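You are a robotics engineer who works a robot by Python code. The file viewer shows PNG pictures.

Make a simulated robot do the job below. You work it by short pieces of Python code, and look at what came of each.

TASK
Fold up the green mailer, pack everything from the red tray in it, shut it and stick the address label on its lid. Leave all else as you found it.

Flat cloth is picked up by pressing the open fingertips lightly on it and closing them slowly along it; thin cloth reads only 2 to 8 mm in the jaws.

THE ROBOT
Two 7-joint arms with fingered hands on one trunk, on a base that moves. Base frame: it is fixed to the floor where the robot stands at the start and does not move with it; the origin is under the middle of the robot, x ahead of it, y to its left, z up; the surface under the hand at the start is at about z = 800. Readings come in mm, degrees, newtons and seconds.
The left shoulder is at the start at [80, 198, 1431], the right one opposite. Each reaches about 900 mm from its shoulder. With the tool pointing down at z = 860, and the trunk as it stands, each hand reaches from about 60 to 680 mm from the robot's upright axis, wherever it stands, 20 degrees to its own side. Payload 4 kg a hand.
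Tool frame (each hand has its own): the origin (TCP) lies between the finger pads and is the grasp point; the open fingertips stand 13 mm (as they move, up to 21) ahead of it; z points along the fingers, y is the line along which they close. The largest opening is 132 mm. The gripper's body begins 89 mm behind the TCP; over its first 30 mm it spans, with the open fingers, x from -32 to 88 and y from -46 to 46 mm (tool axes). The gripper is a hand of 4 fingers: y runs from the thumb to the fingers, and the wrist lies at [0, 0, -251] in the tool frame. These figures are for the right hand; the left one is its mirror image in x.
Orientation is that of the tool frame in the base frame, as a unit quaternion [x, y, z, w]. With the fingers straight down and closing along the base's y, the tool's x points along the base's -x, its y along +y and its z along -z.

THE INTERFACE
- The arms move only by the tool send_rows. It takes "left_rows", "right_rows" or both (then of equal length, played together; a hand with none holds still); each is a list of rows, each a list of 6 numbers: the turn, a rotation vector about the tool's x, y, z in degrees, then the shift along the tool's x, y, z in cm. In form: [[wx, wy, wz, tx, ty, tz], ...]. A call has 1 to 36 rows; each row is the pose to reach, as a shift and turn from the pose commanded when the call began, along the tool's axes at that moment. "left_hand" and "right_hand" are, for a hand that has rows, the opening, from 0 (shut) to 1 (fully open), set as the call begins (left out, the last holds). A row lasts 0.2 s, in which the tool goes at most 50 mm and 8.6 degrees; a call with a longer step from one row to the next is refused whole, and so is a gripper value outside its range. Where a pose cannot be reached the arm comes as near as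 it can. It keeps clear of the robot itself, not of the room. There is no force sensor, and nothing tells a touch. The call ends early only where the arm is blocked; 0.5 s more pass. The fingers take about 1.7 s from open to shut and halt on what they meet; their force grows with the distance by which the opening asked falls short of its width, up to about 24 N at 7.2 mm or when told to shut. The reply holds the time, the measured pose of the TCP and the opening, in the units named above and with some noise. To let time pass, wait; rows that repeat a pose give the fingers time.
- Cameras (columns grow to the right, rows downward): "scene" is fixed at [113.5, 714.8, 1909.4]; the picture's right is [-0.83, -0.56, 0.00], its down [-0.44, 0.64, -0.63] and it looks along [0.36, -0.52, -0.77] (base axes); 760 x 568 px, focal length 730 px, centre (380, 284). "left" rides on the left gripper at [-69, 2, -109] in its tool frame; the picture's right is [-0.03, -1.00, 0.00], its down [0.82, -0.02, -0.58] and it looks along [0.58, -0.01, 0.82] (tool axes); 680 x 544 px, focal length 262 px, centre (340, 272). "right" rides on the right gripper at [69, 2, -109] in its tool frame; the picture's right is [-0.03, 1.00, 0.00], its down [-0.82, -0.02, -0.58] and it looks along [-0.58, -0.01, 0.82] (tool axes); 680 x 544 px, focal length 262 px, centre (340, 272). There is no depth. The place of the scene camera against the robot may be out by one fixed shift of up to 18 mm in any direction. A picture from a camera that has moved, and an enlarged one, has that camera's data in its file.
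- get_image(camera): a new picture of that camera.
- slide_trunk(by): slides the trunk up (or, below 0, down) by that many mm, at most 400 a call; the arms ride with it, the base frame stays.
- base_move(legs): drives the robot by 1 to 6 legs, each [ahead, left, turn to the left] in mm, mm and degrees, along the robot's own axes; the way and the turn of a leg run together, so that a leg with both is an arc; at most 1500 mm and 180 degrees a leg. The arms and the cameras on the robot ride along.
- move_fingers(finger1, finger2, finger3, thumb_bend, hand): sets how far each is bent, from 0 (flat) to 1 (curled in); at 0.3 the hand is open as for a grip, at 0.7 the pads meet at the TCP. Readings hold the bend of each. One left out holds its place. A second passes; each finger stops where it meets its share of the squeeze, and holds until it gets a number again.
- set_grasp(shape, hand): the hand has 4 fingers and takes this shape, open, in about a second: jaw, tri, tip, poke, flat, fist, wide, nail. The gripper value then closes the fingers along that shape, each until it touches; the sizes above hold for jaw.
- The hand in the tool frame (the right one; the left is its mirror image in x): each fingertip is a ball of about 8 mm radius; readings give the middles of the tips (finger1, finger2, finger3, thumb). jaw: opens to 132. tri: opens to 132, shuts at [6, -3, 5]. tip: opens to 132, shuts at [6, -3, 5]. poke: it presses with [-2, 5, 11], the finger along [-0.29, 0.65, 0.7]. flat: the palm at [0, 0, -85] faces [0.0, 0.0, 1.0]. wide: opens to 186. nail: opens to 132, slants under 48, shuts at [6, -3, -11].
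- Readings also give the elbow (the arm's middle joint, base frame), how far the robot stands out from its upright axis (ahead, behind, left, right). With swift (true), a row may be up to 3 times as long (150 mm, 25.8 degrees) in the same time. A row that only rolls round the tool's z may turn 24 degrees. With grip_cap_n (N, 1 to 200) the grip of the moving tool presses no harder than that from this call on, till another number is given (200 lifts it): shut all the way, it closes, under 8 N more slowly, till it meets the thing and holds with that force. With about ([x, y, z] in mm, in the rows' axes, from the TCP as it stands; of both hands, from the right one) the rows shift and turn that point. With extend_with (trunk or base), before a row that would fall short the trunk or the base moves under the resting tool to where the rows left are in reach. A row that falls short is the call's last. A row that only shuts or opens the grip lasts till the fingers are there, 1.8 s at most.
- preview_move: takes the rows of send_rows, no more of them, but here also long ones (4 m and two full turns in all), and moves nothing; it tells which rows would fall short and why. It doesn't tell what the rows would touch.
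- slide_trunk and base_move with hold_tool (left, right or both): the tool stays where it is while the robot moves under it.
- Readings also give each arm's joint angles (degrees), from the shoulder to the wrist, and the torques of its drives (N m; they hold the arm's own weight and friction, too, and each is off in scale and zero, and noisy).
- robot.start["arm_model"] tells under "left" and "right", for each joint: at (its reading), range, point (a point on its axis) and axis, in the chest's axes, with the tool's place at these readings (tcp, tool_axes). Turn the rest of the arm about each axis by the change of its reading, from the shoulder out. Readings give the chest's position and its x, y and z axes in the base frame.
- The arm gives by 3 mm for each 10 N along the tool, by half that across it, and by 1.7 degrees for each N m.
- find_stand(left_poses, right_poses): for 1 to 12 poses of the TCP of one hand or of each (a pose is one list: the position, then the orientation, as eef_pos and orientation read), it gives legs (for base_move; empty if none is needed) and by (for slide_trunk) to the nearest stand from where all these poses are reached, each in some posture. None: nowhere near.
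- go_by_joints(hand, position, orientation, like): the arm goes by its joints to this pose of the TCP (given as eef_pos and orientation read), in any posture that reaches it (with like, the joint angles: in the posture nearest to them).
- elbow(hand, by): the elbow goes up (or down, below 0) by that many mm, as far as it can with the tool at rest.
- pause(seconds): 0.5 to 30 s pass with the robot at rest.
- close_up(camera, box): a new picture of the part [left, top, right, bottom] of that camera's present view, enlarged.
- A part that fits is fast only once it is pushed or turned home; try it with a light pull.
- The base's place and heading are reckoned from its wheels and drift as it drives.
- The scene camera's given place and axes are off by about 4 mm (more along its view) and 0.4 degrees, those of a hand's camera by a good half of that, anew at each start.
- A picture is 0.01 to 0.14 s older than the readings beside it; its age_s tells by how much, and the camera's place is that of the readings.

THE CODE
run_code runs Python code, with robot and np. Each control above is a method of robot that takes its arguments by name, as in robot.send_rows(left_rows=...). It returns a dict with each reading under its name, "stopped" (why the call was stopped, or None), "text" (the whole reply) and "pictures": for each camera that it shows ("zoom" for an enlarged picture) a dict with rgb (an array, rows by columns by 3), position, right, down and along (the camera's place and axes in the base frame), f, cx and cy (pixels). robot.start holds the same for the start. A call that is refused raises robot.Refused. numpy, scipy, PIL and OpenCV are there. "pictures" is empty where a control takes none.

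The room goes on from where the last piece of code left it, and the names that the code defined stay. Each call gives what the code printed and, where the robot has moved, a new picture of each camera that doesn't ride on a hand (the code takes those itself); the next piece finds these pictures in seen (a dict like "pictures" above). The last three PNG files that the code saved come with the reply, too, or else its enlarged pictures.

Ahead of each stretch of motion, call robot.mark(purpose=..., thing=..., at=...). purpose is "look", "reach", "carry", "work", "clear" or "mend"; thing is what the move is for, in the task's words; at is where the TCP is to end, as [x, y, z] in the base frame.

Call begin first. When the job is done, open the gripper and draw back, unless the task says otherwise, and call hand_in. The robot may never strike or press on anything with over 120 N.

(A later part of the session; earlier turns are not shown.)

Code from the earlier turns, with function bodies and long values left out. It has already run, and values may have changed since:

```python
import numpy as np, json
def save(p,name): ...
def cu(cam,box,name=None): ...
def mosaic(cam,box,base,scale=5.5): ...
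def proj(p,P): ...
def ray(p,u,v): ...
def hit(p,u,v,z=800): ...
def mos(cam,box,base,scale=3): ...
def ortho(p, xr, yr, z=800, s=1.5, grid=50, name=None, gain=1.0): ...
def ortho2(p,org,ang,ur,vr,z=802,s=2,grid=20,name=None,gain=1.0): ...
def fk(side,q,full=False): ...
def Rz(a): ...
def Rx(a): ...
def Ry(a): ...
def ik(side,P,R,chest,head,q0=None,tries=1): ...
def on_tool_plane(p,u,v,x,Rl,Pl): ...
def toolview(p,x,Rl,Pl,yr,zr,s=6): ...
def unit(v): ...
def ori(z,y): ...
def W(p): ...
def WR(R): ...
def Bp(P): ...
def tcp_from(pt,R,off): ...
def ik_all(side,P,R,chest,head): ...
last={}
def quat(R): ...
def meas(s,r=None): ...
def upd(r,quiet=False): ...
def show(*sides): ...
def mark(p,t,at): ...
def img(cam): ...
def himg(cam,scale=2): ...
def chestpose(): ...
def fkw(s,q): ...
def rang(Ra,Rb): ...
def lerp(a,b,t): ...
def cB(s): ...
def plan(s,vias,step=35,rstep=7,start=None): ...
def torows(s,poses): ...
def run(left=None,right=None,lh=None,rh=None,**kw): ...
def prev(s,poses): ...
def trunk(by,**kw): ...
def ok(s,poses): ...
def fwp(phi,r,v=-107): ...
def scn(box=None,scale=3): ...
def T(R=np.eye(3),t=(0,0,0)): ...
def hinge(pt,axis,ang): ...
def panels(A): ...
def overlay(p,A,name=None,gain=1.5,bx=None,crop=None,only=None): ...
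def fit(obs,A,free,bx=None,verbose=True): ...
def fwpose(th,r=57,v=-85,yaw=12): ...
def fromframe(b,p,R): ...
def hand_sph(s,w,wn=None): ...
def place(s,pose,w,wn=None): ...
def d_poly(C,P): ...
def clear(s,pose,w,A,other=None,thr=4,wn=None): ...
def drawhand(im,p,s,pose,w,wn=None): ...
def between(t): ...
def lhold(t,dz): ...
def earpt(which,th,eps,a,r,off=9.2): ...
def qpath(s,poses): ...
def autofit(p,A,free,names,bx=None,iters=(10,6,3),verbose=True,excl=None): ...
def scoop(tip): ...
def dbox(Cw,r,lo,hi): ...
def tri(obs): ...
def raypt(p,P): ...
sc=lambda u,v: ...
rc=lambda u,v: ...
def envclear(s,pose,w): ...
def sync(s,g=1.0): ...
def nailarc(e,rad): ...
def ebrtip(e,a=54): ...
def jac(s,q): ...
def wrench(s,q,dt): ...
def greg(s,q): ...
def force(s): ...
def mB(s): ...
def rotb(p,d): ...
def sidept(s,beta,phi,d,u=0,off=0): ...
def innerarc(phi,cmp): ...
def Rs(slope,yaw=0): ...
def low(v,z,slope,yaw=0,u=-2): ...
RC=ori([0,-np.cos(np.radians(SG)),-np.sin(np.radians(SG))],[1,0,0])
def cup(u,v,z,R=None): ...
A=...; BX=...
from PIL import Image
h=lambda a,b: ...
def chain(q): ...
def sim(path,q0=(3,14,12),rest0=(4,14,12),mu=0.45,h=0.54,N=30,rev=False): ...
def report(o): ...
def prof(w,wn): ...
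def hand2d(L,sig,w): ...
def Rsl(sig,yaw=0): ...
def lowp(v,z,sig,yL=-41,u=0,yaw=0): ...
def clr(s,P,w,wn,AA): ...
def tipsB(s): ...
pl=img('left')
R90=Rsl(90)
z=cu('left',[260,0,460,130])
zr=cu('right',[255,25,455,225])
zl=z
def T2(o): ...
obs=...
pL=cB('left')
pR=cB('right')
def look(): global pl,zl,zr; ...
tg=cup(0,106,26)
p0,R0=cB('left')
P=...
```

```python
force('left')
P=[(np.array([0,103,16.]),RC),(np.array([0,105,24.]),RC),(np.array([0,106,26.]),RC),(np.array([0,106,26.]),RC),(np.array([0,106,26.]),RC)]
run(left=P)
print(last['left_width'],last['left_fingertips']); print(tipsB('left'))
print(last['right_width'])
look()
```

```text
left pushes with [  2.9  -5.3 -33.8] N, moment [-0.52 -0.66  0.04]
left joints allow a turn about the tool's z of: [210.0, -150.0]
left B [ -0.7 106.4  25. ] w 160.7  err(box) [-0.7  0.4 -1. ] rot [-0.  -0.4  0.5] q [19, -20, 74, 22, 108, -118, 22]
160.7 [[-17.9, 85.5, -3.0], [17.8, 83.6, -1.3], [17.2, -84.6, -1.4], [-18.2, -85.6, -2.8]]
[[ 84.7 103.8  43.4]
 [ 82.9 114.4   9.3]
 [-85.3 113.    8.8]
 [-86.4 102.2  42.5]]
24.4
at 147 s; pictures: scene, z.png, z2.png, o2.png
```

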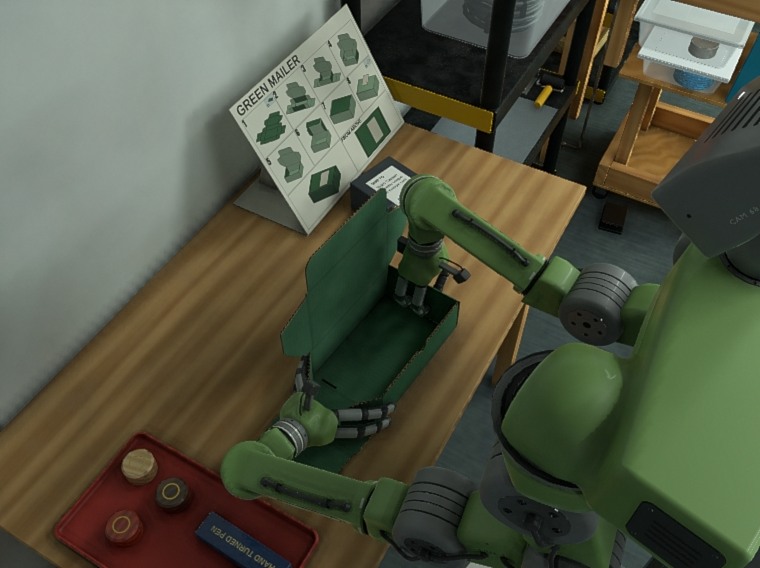

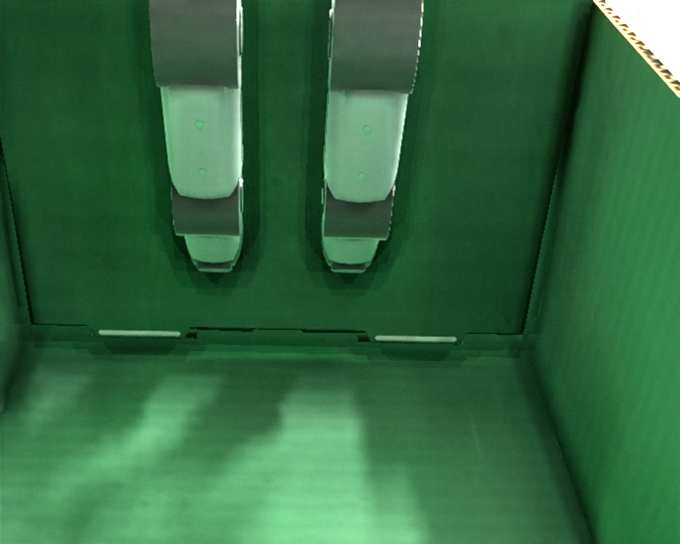

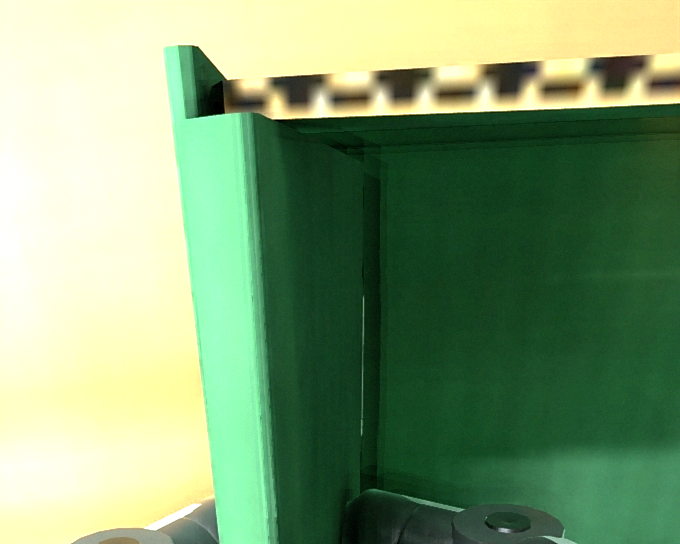

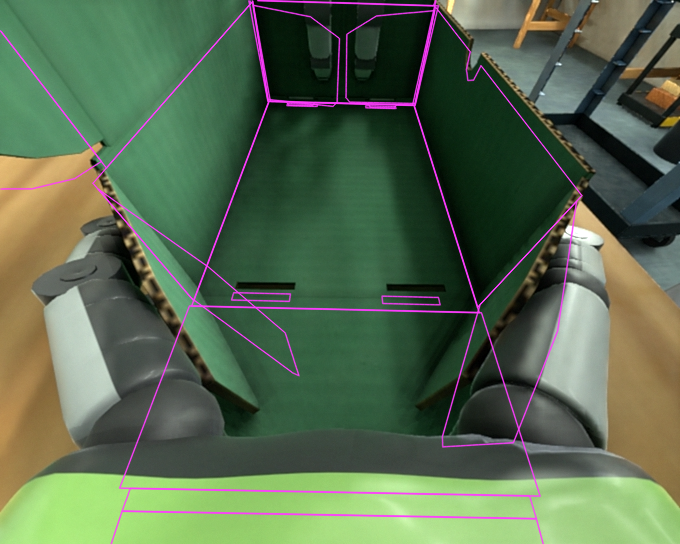

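```python
mark('work','right inner wall of the green mailer',W(np.array([0,-117,38.])))
run(right=[(np.array([0,-115,38.]),R90),(np.array([0,-114,38.]),R90),(np.array([0,-114,38.]),R90)],rh=27/132)
print(last['right_width'],last['right_fingertips']); print(tipsB('right'))
print(last['left_width'],last['left_fingertips'])
look()
```

```text
right joints allow a turn about the tool's z of: [210.0, -150.0]
right B [  -0.9 -115.    38.7] w 27.7  err(box) [-0.9 -1.   0.7] rot [-0.3 -0.1 -0.2] q [-9, -15, 76, 45, 50, -135, -37]
27.7 [[18.0, 15.8, 2.4], [-17.7, 16.3, 2.7], [-17.8, -15.7, 2.1], [17.9, -15.2, 2.7]]
[[ -18.8  -99.2   36.2]
 [  16.9  -98.8   35.9]
 [  16.9 -130.8   36.7]
 [ -18.8 -130.2   36.1]]
163.7 [[-17.9, 88.5, -3.8], [18.4, 87.6, -4.2], [18.0, -87.7, -3.3], [-18.3, -88.8, -5.3]]
at 148 s; pictures: scene, z.png, z2.png, o2.png
```

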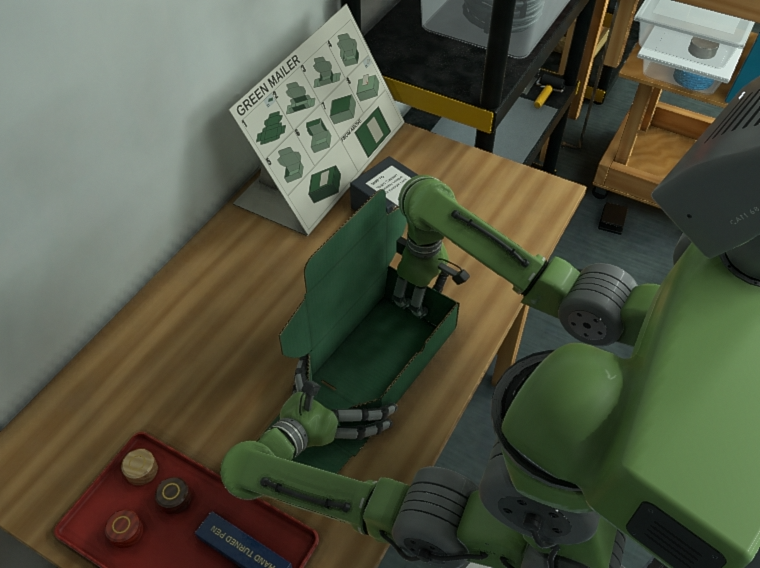

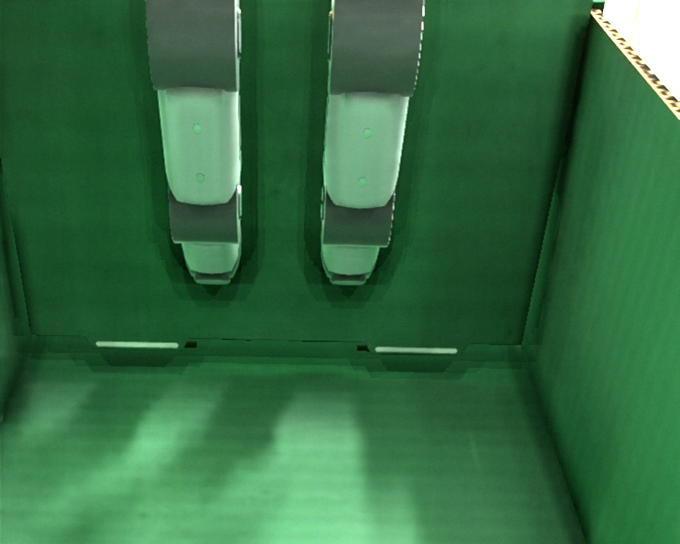

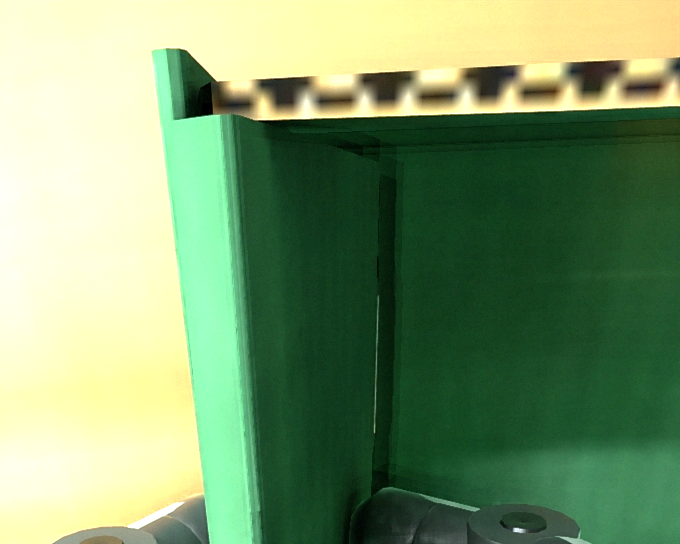

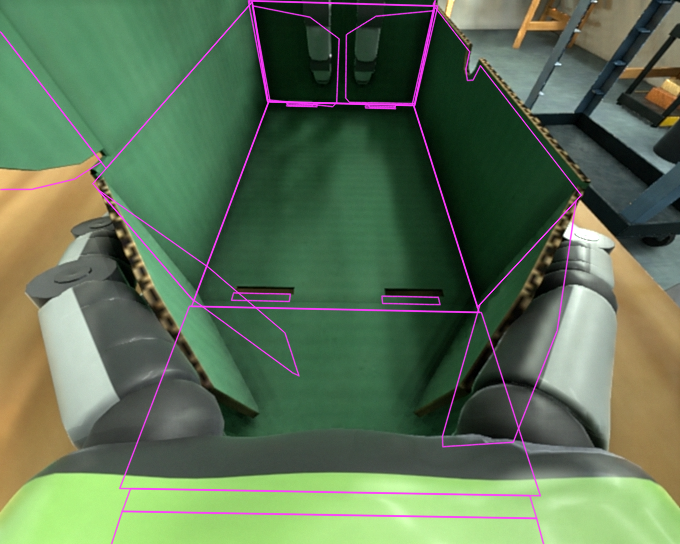

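```python
run(right=[(np.array([0,v,z]),R90) for v,z in [(-115,38.5),(-116,39),(-117,39.5),(-118,40),(-118,40),(-118,40)]],rh=0.0)
print(last['right_width'],last['right_fingertips']); print(tipsB('right'))
look()
```

```text
right joints allow a turn about the tool's z of: [210.0, -150.0]
right B [  -1.3 -119.9   39.3] w 20.1  err(box) [-1.3 -1.9 -0.7] rot [-0.3 -0.1 -0.2] q [-9, -15, 77, 45, 50, -135, -37]
20.1 [[17.6, 10.9, 2.2], [-18.6, 10.7, 1.5], [-18.6, -9.3, 0.9], [18.9, -11.6, 1.4]]
[[ -18.9 -109.    37. ]
 [  17.3 -109.3   37.8]
 [  17.3 -129.3   38.5]
 [ -20.2 -131.5   37.9]]
at 150 s; pictures: scene, z.png, z2.png, o2.png
```

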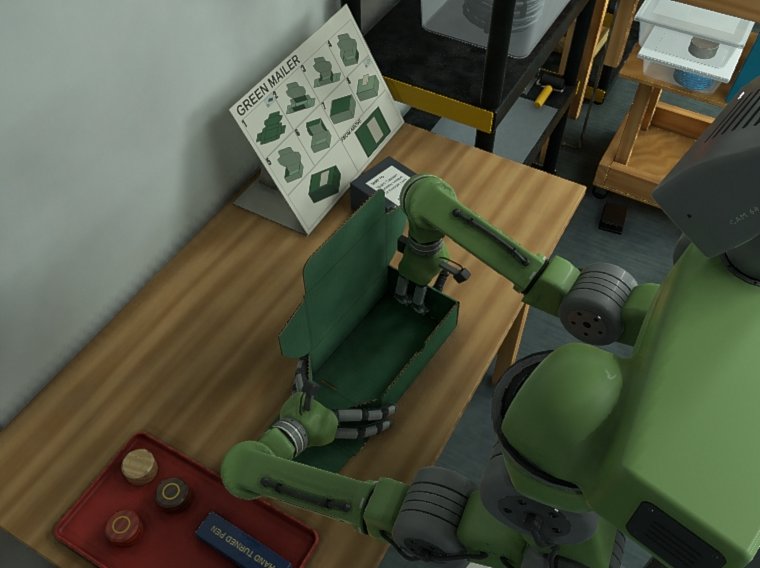

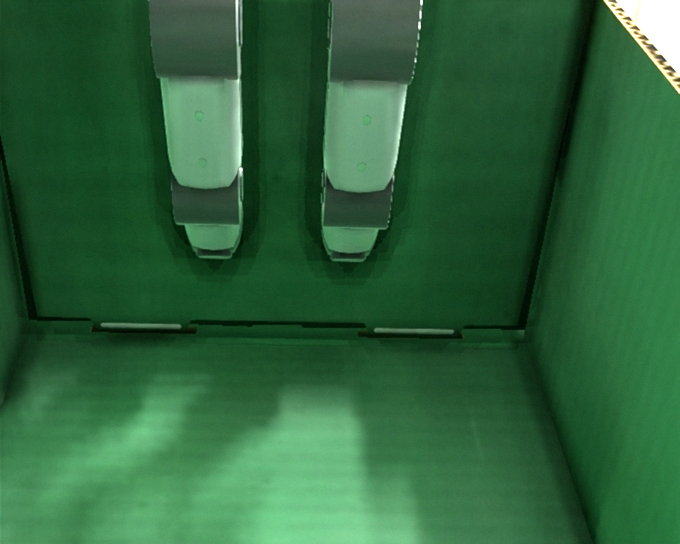

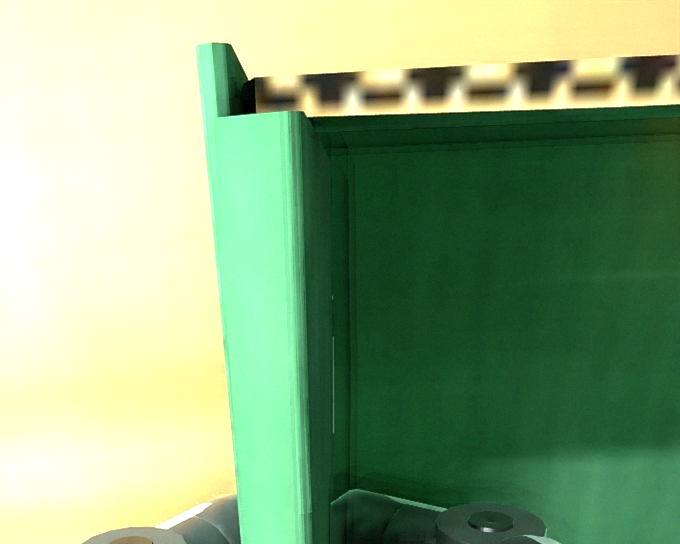

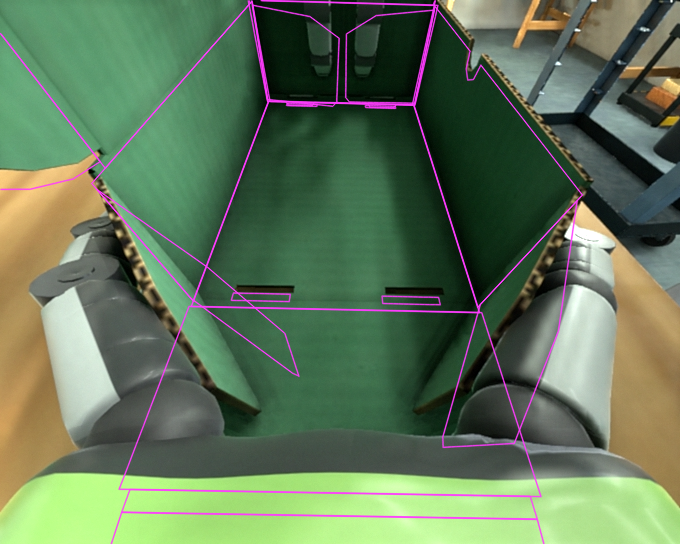

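```python
pr=img('right')
zl=cu('left',[260,0,460,130]); zr=cu('right',[255,25,455,225])
obs=[(zl,'ir',11,(519,327)),(zl,'ir',2,(36,318)),(zr,'ir',0,(297,112)),(zr,'sr',3,(214,44)),(zr,'f',8,(258,98)),
     (pl,'slotl-1',0,(386,287.5)),(pl,'slotl-1',1,(442,288.5)),(pl,'slotl1',0,(294,286)),(pl,'slotl1',1,(237,285.5)),(pl,'f',2,(590,182)),(pl,'b',2,(92,172))]
A2,B2=fit(obs,dict(A,tr=55,ir=125),['sr','tr','ir','x','y','a','f','b','z'])
print(clear.__doc__)
RCp=RC
for w in (70,80):
  for u in (0,-4):
    tg=(np.array([u,-118,104.]),RC)
    print(w,u,clear('left',tg,w,dict(A,tr=55,ir=125,sr=90.8),other=('right',cB('right'),6),thr=8))
```

```text
{'sr': 91.7, 'tr': 40.2, 'ir': 134.4, 'x': 526.7, 'y': 76.9, 'a': -1.5, 'f': 91.8, 'b': 91.7, 'z': 804.3} res [-0.9  0.7  0.5  0.4 -0.9 -0.6  0.7 -0.4 -1.2  0.   0.2  0.6  0.7  0.5
 -0.5  0.7 -0.9  0.5  0.3 -1.1 -0.2 -1. ]
None
70 0 ['f10-lid 7', 'f3tip-efr 5', 'f2tip-ebr 5', 'f2tip-sr 0', 'f2tip-tr -4', 'f2tip-ir -4', 'HAND f10-body 9']
70 -4 ['f3tip-efr 5', 'f2tip-ebr 6', 'f2tip-sr 0', 'f2tip-tr -4', 'f2tip-ir -4', 'HAND f10-body 6']
80 0 ['f10-lid 6', 'f3tip-efr 5', 'f2tip-ebr 5', 'f2tip-sr 0', 'f2tip-tr -4', 'f2tip-ir -4', 'HAND th1-cam 8']
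80 -4 ['f3tip-efr 4', 'f2tip-ebr 5', 'f2tip-sr 0', 'f2tip-tr -4', 'f2tip-ir -4', 'HAND th1-cam 5']
at 150 s; pictures: 550_zoom.png, 551_zoom.png
```

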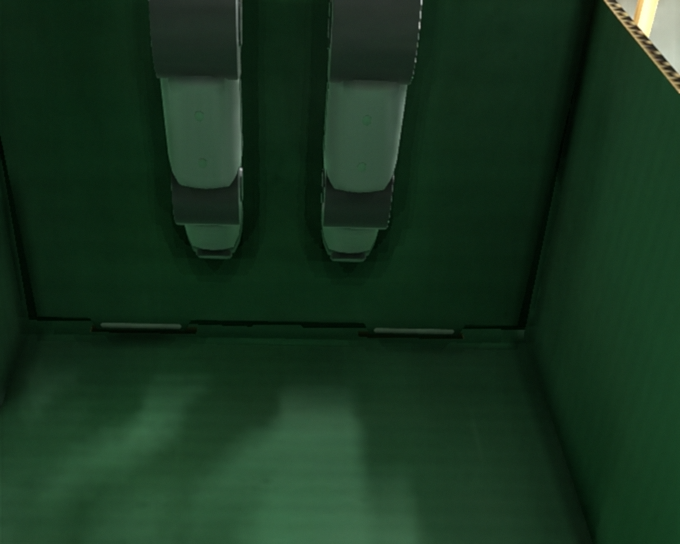

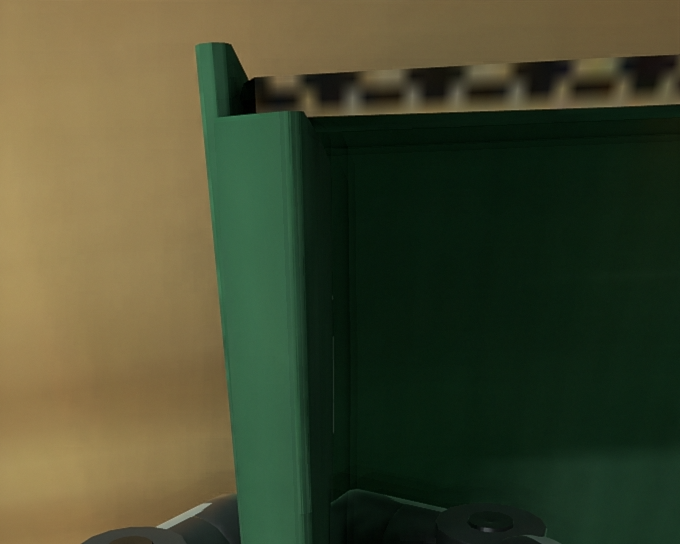

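```python
A.update(tr=42,ir=133,sr=91,f=91.8,b=91.7,efr=89,ebr=90); BX['c']=np.array([526.7,77.3,800.]); BX['a']=-1.6
from scipy.spatial.distance import cdist
def RCp(pitch,yaw=0,roll=0):
    s=np.radians(pitch); return Rz(yaw)@ori(np.array([0,-np.cos(s),-np.sin(s)]),np.array([1.,0,0]))@Rz(roll)
print(np.round(RCp(20),2))
cr,rr,nr=place('right',mB('right'),6)
pn=panels(A)
def score(pose,w):
    c,r,n=place('left',pose,w)
    D=cdist(c,cr)-r[:,None]-rr[None]; hh=D.min()
    tip=np.array([('tip' in x) or x.endswith('2') and len(x)==3 for x in n])
    dm=1e9
    for k in ('lid','wr','f','b','tuck','wl'):
        d=d_poly(c,pn[k]); d=(d[0] if isinstance(d,tuple) else d)-r-1.1; dm=min(dm,d.min())
    return hh,dm,n[np.unravel_index(D.argmin(),D.shape)[0]],nr[np.unravel_index(D.argmin(),D.shape)[1]]
res=[]
for w in (0,20,60,70,80,90):
  for pitch in (0,5,10,20,30):
    for yaw in ((0,) if w>30 else (0,15,30,45,60)):
      for u in ((-4,0,4) if w>30 else (-45,-52,-60,45,52)):
        R=RCp(pitch,yaw); pose=(np.array([u,-117,86.])-R@np.array([18,0,5.]),R)
        s=score(pose,w); res.append((round(min(s[0],s[1]+8),1),w,pitch,yaw,u,round(s[0]),round(s[1]),s[2],s[3]))
res.sort(reverse=True)
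for r_ in res[:12]: print(r_)
for r_ in [x for x in res if x[1]>30][:6]: print(r_)
```

```text
[[ 0.    1.    0.  ]
 [ 0.34  0.   -0.94]
 [-0.94  0.   -0.34]]
(np.float64(13.4), 80, 0, 0, 0, 13, 7, np.str_('th2'), np.str_('body'))
(np.float64(13.0), 80, 5, 0, 0, 13, 7, np.str_('thtip'), np.str_('body'))
(np.float64(12.7), 90, 0, 0, 0, 13, 6, np.str_('th2'), np.str_('cam'))
(np.float64(12.1), 80, 0, 0, -4, 12, 6, np.str_('f12'), np.str_('body'))
(np.float64(11.0), 90, 5, 0, 0, 11, 6, np.str_('th2'), np.str_('cam'))
(np.float64(11.0), 80, 10, 0, 0, 11, 7, np.str_('th1'), np.str_('cam'))
(np.float64(10.9), 80, 5, 0, -4, 11, 9, np.str_('th1'), np.str_('cam'))
(np.float64(10.7), 90, 0, 0, -4, 11, 5, np.str_('th2'), np.str_('cam'))
(np.float64(10.2), 80, 0, 0, 4, 10, 3, np.str_('th2'), np.str_('body'))
(np.float64(9.9), 80, 5, 0, 4, 10, 3, np.str_('thtip'), np.str_('body'))
(np.float64(9.7), 70, 0, 0, 0, 10, 8, np.str_('th2'), np.str_('body'))
(np.float64(9.6), 90, 0, 0, 4, 14, 2, np.str_('f30'), np.str_('f10'))
(np.float64(13.4), 80, 0, 0, 0, 13, 7, np.str_('th2'), np.str_('body'))
(np.float64(13.0), 80, 5, 0, 0, 13, 7, np.str_('thtip'), np.str_('body'))
(np.float64(12.7), 90, 0, 0, 0, 13, 6, np.str_('th2'), np.str_('cam'))
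(np.float64(12.1), 80, 0, 0, -4, 12, 6, np.str_('f12'), np.str_('body'))
(np.float64(11.0), 90, 5, 0, 0, 11, 6, np.str_('th2'), np.str_('cam'))
(np.float64(11.0), 80, 10, 0, 0, 11, 7, np.str_('th1'), np.str_('cam'))
at 150 s; pictures: none, as the robot has not moved
```

```python
def tipL(u,v,z,pitch):   # pose with the lower tips' midpoint at (u,v,z)
    R=RCp(pitch); return (np.array([u,v,z])-R@np.array([18,0,5.]),R)
S1=plan('left',[(np.array([0,130,34.]),RC,13)])
S2=[(np.array([0,v,38.]),RC) for v in (139,144,145,145,145,145)]
S3=[(np.array([0,v,38.]),RC) for v in (140,133,127,123)]
S4=plan('left',[(np.array([-2,124,85.]),RCp(17),25),tipL(-2,118,100,12),tipL(0,60,100,9),tipL(0,-70,100,8),(*tipL(0,-117,99,8),16)],start=S3[-1])
S5=[tipL(0,-117,z,8) for z in (94,90,87,84,82)]
al=S1+S2+S3+S4+S5
print(len(al),ok('left',al)); print(qpath('left',al)[::4])
for p in S4: 
    c=clear('left',p,80,dict(A,efl=60,ebl=60),other=('right',cB('right'),6),thr=5)
    if c: print(np.round(p[0]),c)
```

```text
29 every row is in reach
[(0, [21, -19, 74, 21, 109, -121, 23]), (0, [24, -18, 76, 19, 111, -126, 26]), (0, [24, -19, 76, 20, 110, -126, 26]), (0, [22, -22, 80, 21, 112, -125, 28]), (0, [13, -27, 85, 23, 119, -117, 29]), (0, [-5, -24, 81, 25, 111, -91, 20]), (0, [-12, -20, 77, 23, 109, -84, 17]), (0, [-12, -19, 75, 23, 109, -83, 15])]
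[ -1. 123.  61.] ['f32-efl -7', 'f22-ebl -8']
[ -2. 124.  84.] ['f32-efl -8', 'f22-ebl -8']
[  0. -70. 118.] ['HAND f1tip-body 8']
[  0. -85. 118.] ['HAND f12-body 9']
[   0. -100.  118.] ['HAND th2-cam 7']
[   0. -115.  118.] ['HAND th1-cam 2']
at 150 s; pictures: scene
```

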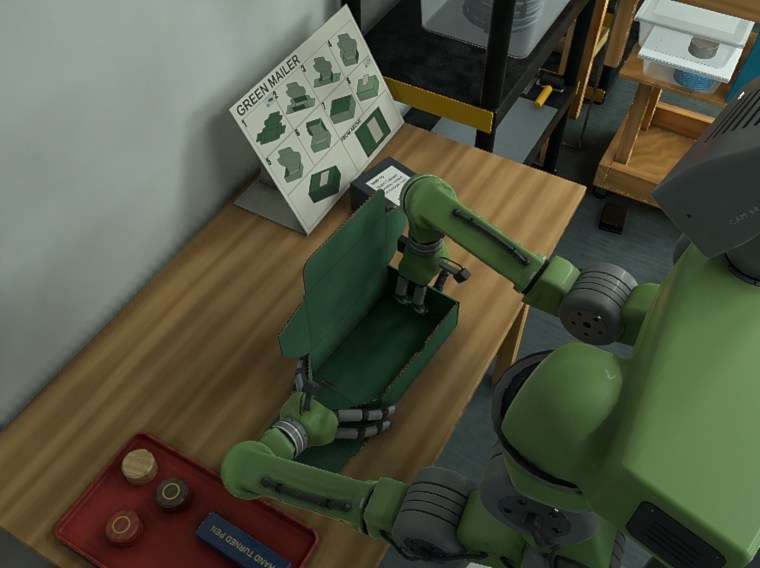

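```python
mark('work','left ears of the green mailer',W(S3[-1][0]))
run(left=S1)
run(left=S2,lh=80/186)
print(last['left_width'],last['left_fingertips']); print(tipsB('left'))
pl=img('left'); overlay(pl,dict(A,efl=68,ebl=68),'o2.png',gain=1.6)
```

```text
left joints allow a turn about the tool's z of: [220.0, -150.0]
left B [ -0.6 130.4  33.6] w 164.1  err(box) [-0.6  0.4 -0.4] rot [ 0.  -0.4  0.6] q [23, -21, 76, 21, 109, -123, 24]
left joints allow a turn about the tool's z of: [220.0, -150.0]
left B [ -1.1 146.2  39.5] w 117.1  err(box) [-1.1  1.2  1.5] rot [-0.1 -0.3  0.4] q [25, -20, 77, 20, 111, -126, 26]
117.1 [[-17.7, 64.2, 7.1], [18.3, 52.8, 7.7], [18.1, -55.8, 6.6], [-18.0, -68.7, 7.2]]
[[ 63.1 134.   54. ]
 [ 51.8 145.6  19.9]
 [-56.8 145.8  20. ]
 [-69.8 132.9  53.7]]
at 153 s; pictures: scene, o2.png
```

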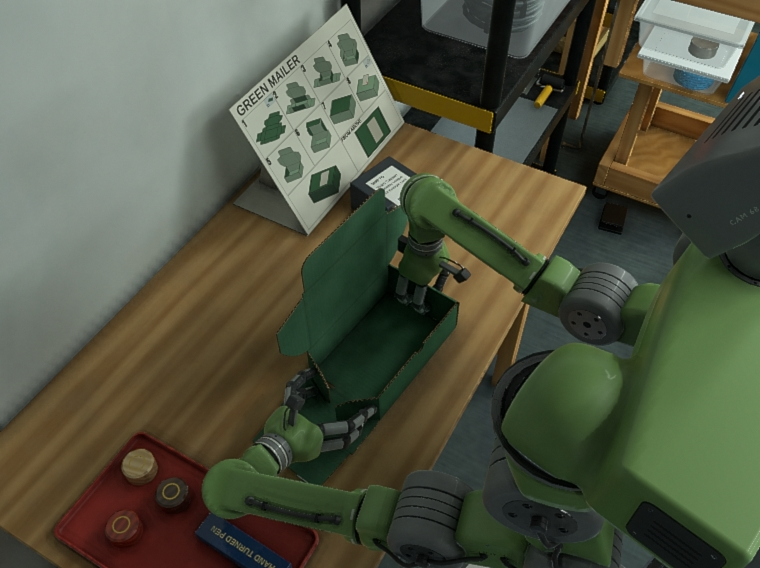

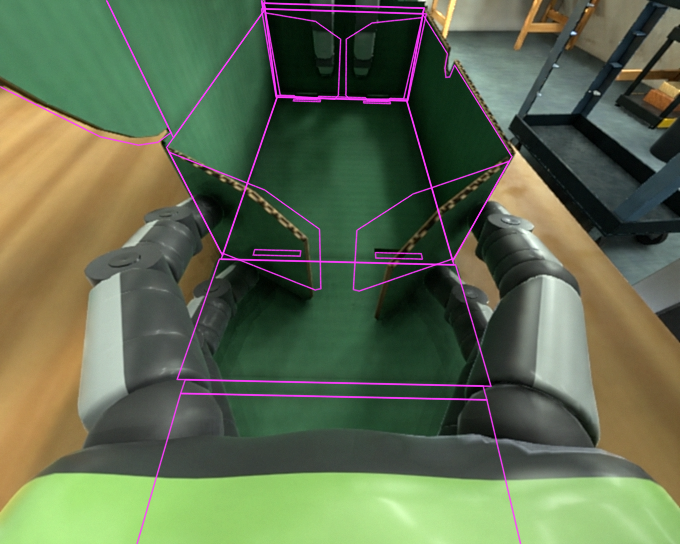

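```python
run(left=[(np.array([0,v,38.]),RC) for v in (152,156,156,156,156)])
print(last['left_width'],last['left_fingertips']); print(tipsB('left'))
pl=img('left'); overlay(pl,dict(A,efl=60,ebl=60),'o2.png',gain=1.6)
```

```text
left joints allow a turn about the tool's z of: [220.0, -150.0]
left B [ -1.3 156.8  37.1] w 61.7  err(box) [-1.3  0.8 -0.9] rot [ 0.  -0.4  0.4] q [26, -19, 76, 19, 112, -128, 26]
61.7 [[-18.0, 37.0, 4.4], [18.2, 32.8, 4.1], [17.6, -32.0, 5.4], [-18.3, -42.8, 5.8]]
[[ 35.7 146.8  52.7]
 [ 31.6 159.4  18.8]
 [-33.2 157.6  18.5]
 [-44.1 144.8  52. ]]
at 156 s; pictures: scene, o2.png
```

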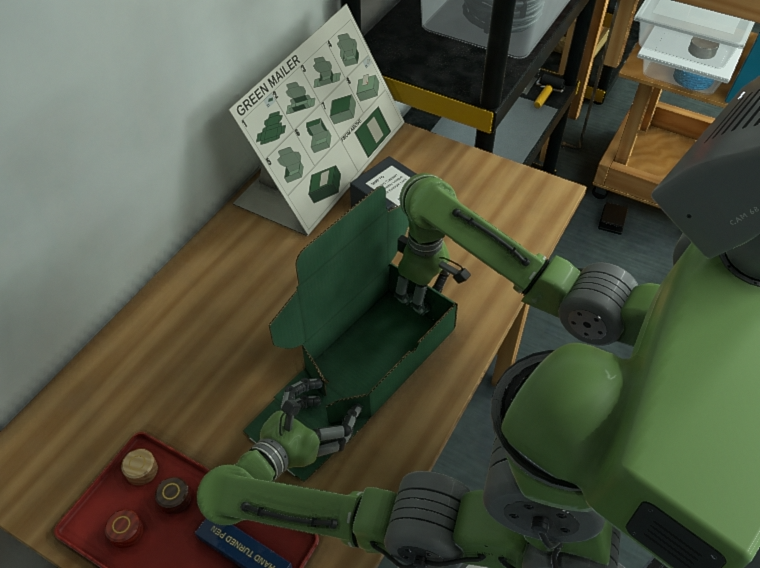

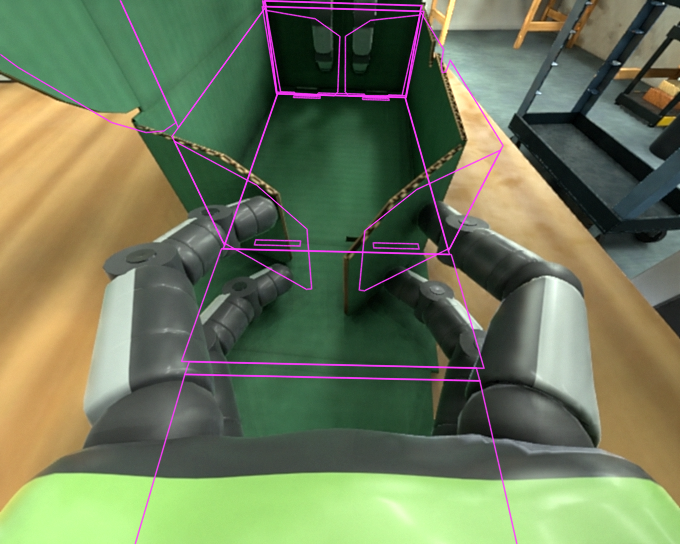

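```python
pl=img('left'); pr=img('right')
Image.fromarray(pl['rgb']).resize((1360,1088),Image.LANCZOS).point(lambda v:min(255,int(v*1.7))).save('l.png')
Image.fromarray(pr['rgb']).resize((1360,1088),Image.LANCZOS).point(lambda v:min(255,int(v*1.7))).save('r.png')
```

```text
at 156 s; pictures: l.png, r.png
```

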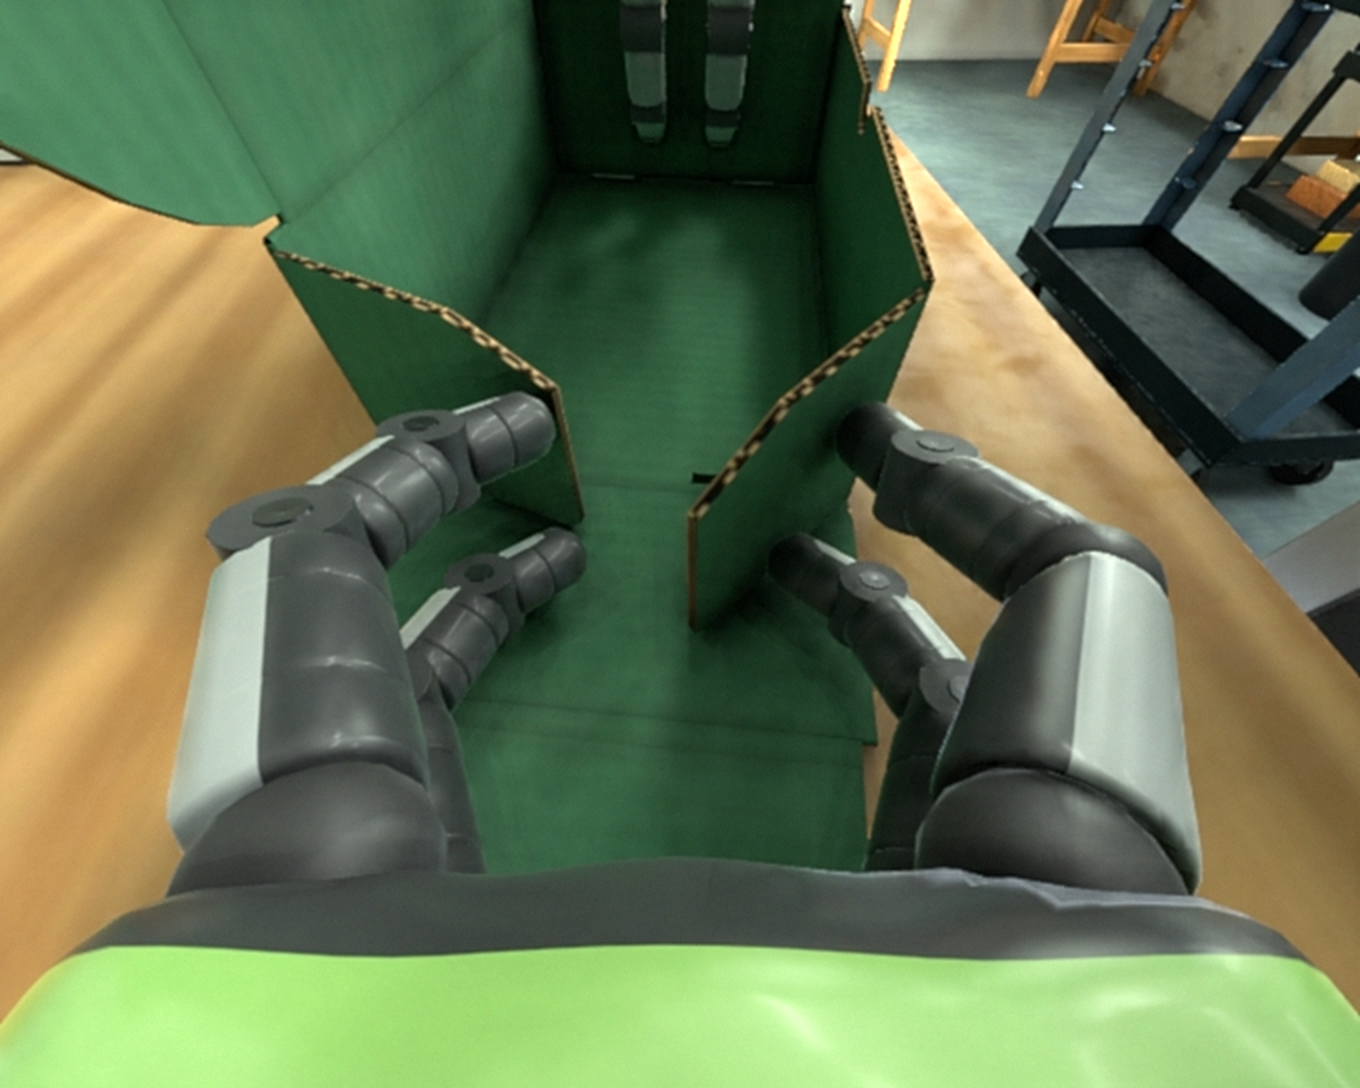

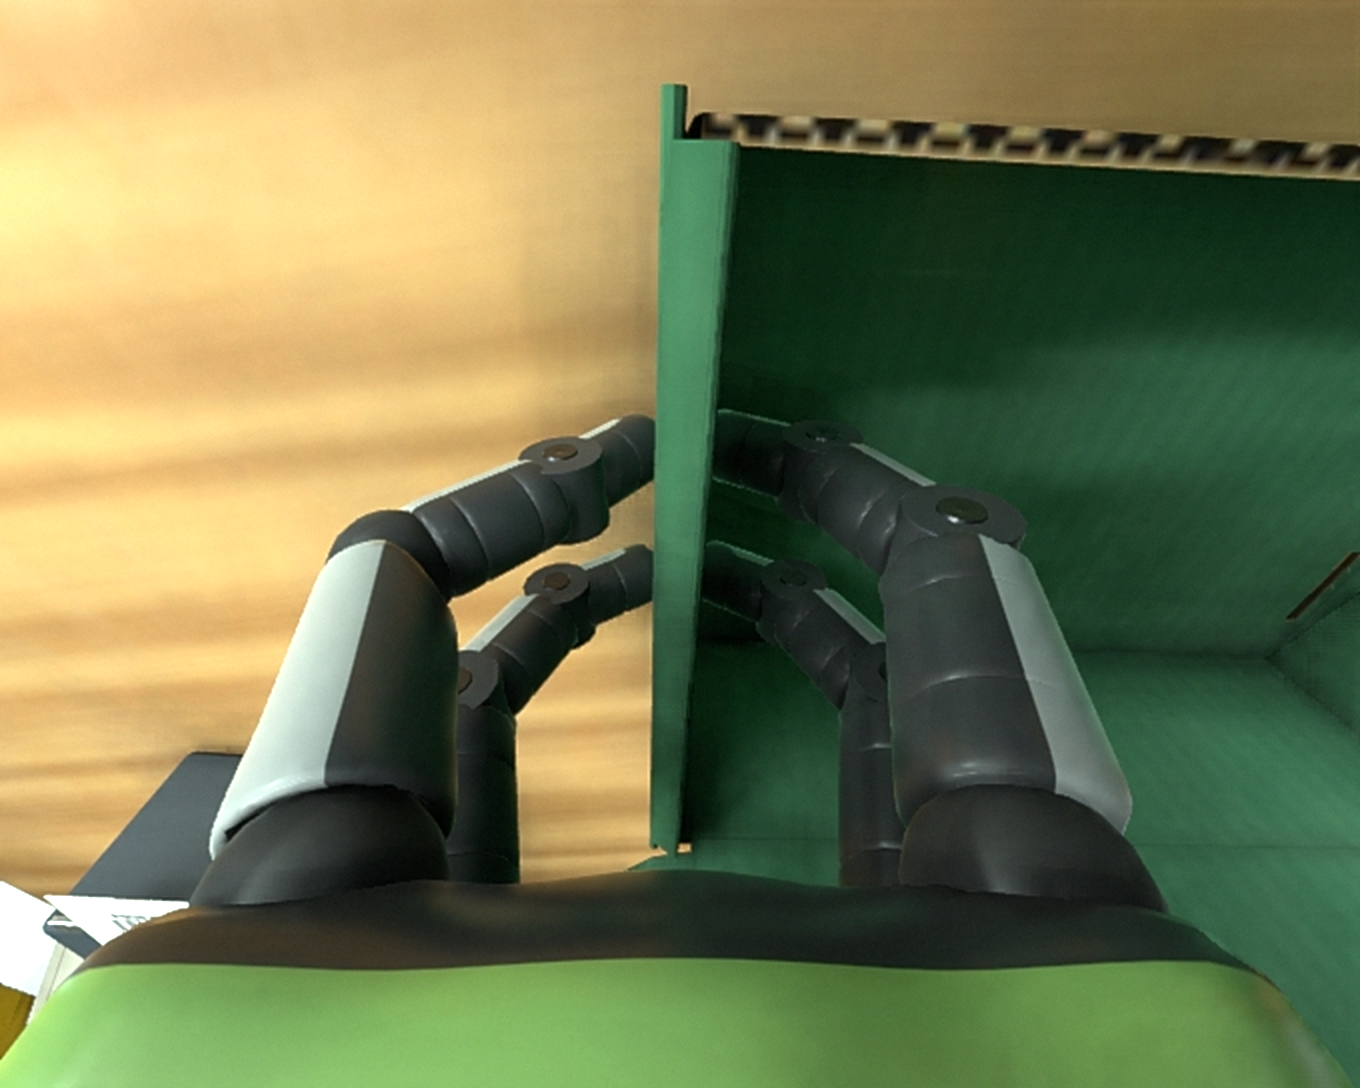

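```python
S4=plan('left',[(np.array([-3,160,70.]),RCp(18),22),tipL(-3,160,100,14),tipL(2,110,103,10),tipL(3,-40,97,5)])
mark('reach','top of the right inner wall',W(tipL(0,-117,86,4)[0]))
run(left=S4)
print(last['left_width'],last['left_fingertips']); print(tipsB('left'))
pl=img('left'); pr=img('right')
Image.fromarray(pl['rgb']).resize((1360,1088),Image.LANCZOS).point(lambda v:min(255,int(v*1.7))).save('l.png')
Image.fromarray(pr['rgb']).resize((1360,1088),Image.LANCZOS).point(lambda v:min(255,int(v*1.7))).save('r.png')
```

```text
left joints allow a turn about the tool's z of: [210.0, -160.0]
left B [  3.6 -36.4 114.2] w 80.3  err(box) [ 0.6  0.2 -1.2] rot [ 0.3 -0.4  0.5] q [0, -25, 79, 26, 116, -98, 20]
80.3 [[-18.4, 47.0, 6.1], [17.6, 47.7, 6.9], [17.6, -48.1, 5.3], [-17.4, -47.4, 5.0]]
[[ 50.6 -43.7 132.3]
 [ 51.5 -41.2  96.4]
 [-44.3 -40.5  95.8]
 [-43.8 -43.4 130.7]]
at 158 s; pictures: scene, l.png, r.png
```

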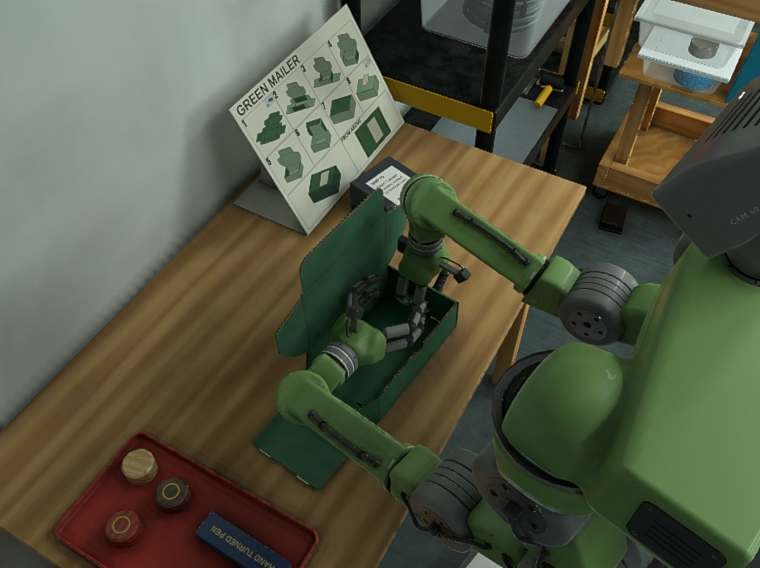

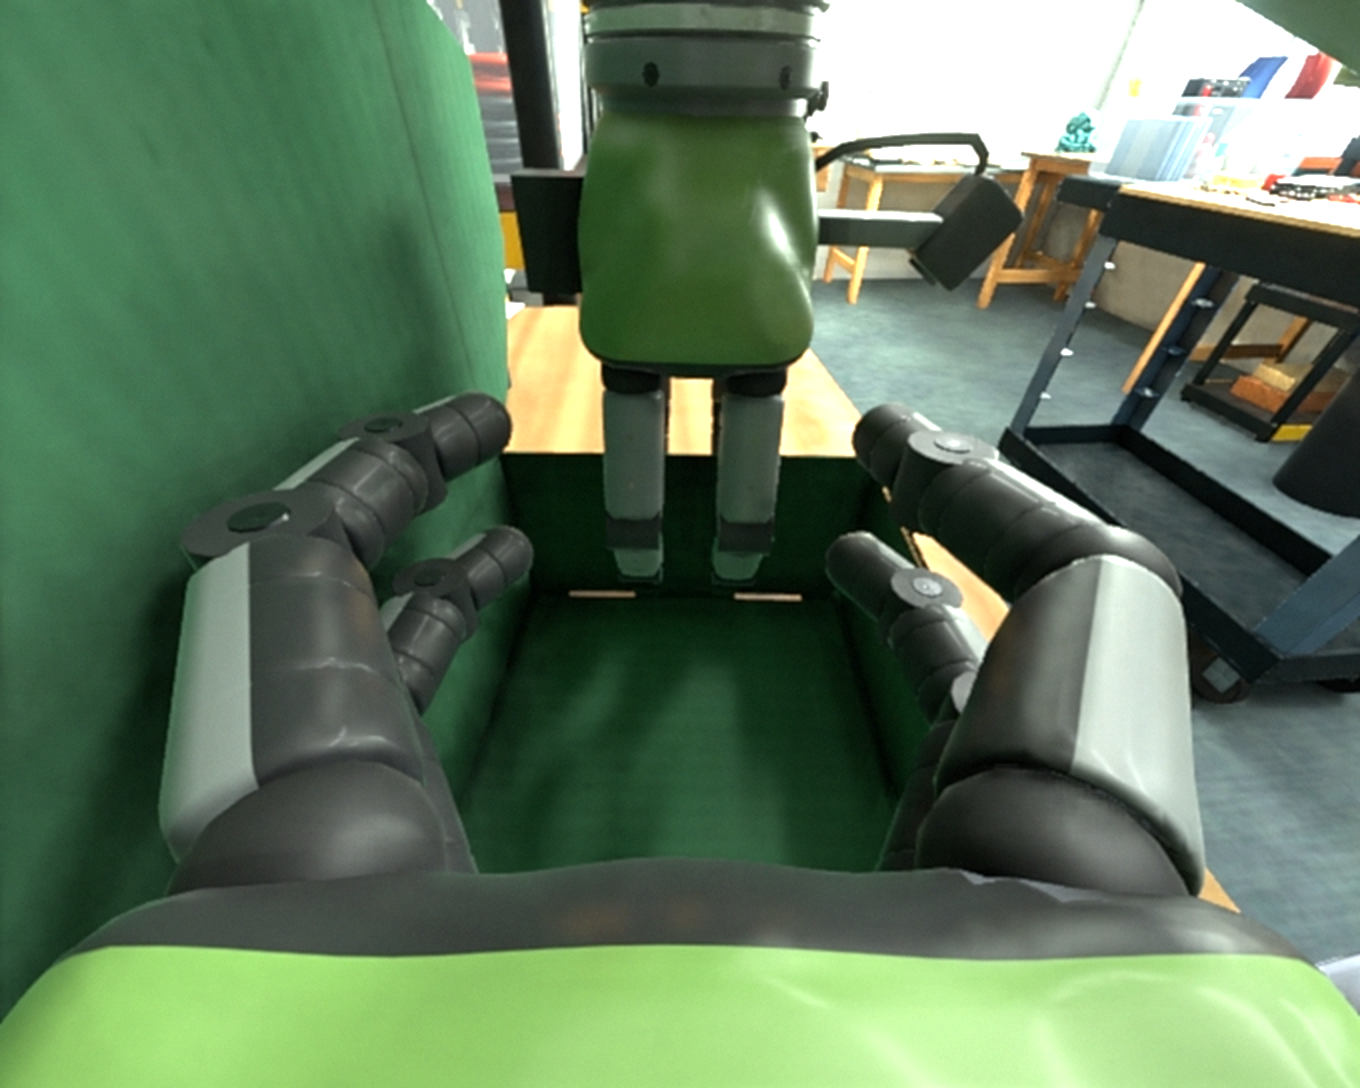

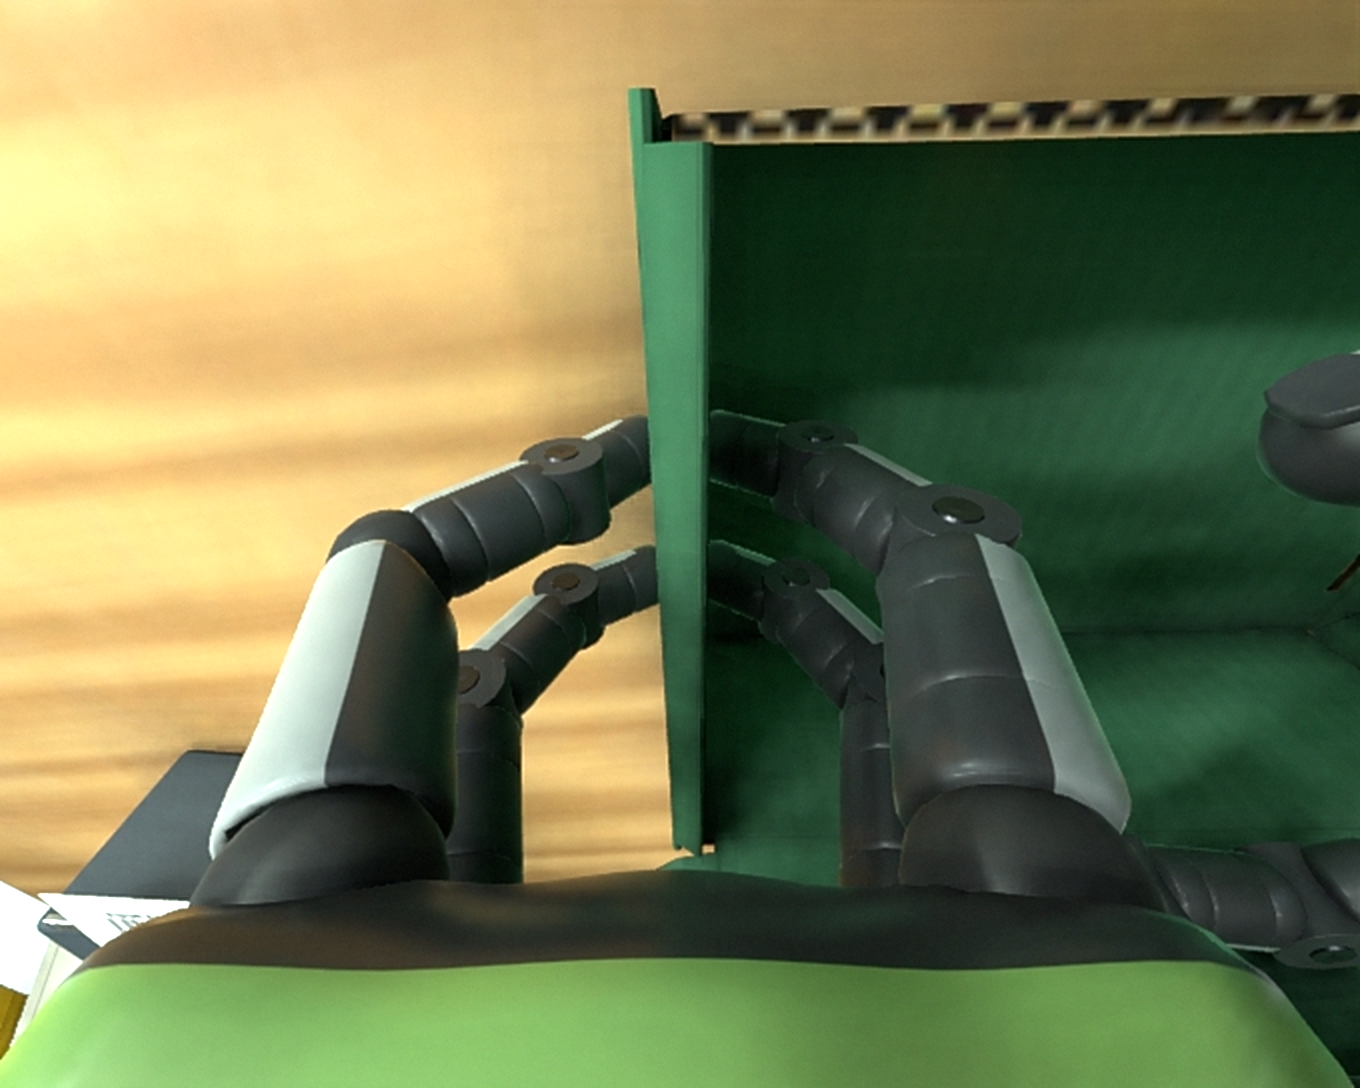

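```python
zl=cu('left',[260,215,430,325]); Image.fromarray(zl['rgb']).point(lambda v:min(255,int(v*2.5))).save('z.png')
zr=cu('right',[290,30,410,126]); Image.fromarray(zr['rgb']).point(lambda v:min(255,int(v*2.2))).save('z2.png')
```

```text
at 158 s; pictures: z.png, z2.png
```

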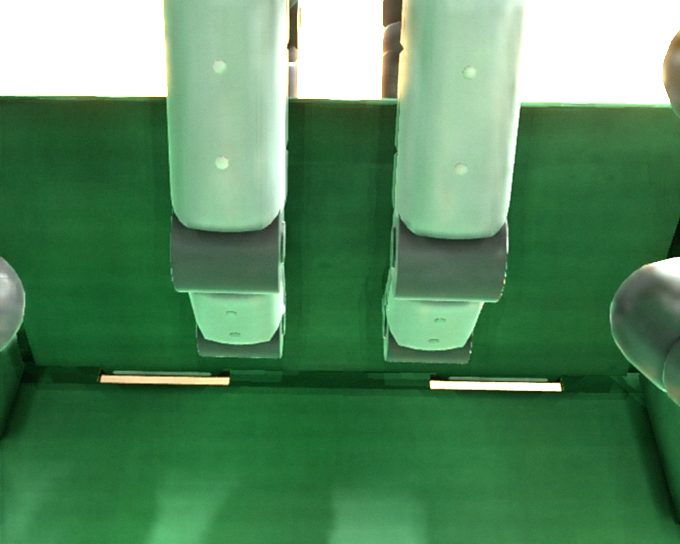

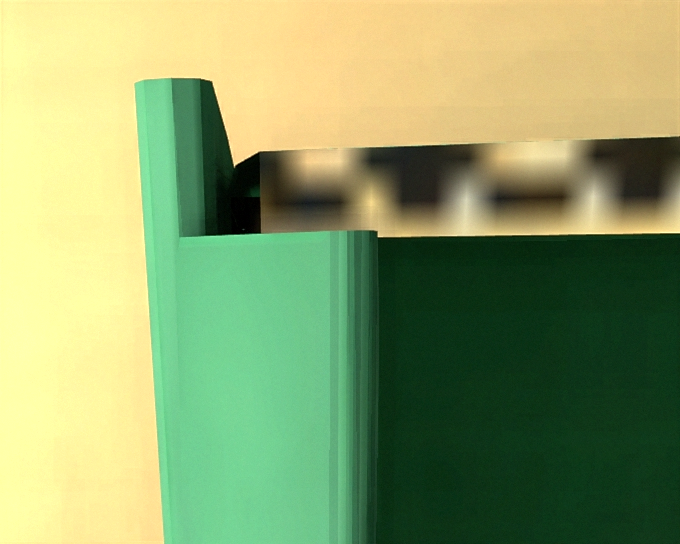

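```python
e1=Bp(hit(pr,351,73,z=881)); e2=Bp(hit(pr,349,424,z=881)); print(np.round(e1,1),np.round(e2,1),mB('right')[0])
vs=(e1[1]+e2[1])/2-0.5; print(vs)
S5=plan('left',[(*tipL(-1,-95,95,3),20),(*tipL(-1,vs,95,3),12)])
print([clear('left',p,80,A,other=('right',mB('right'),6),thr=3) for p in S5[-2:]])
run(left=S5)
print(tipsB('left'))
pl=img('left'); pr=img('right')
Image.fromarray(pl['rgb']).point(lambda v:min(255,int(v*1.7))).save('l.png')
Image.fromarray(pr['rgb']).point(lambda v:min(255,int(v*1.7))).save('r.png')
```

```text
[ -70.9 -111.7   81. ] [  79.3 -114.4   81. ] [  -1.20349215 -118.07964095   39.3       ]
-113.57505351025749
[['HAND thtip-body 9'], ['HAND th2-cam 8']]
left joints allow a turn about the tool's z of: [200.0, -160.0]
left B [  -1.7 -109.9  112. ] w 80.3  err(box) [-0.7 -0.4 -1.2] rot [ 0.2 -0.4  0.3] q [-11, -20, 73, 26, 115, -85, 14]
[[  45.2 -116.8  130.3]
 [  46.1 -115.6   94.4]
 [ -49.7 -114.4   93.8]
 [ -49.2 -116.1  128.8]]
at 161 s; pictures: scene, l.png, r.png
```

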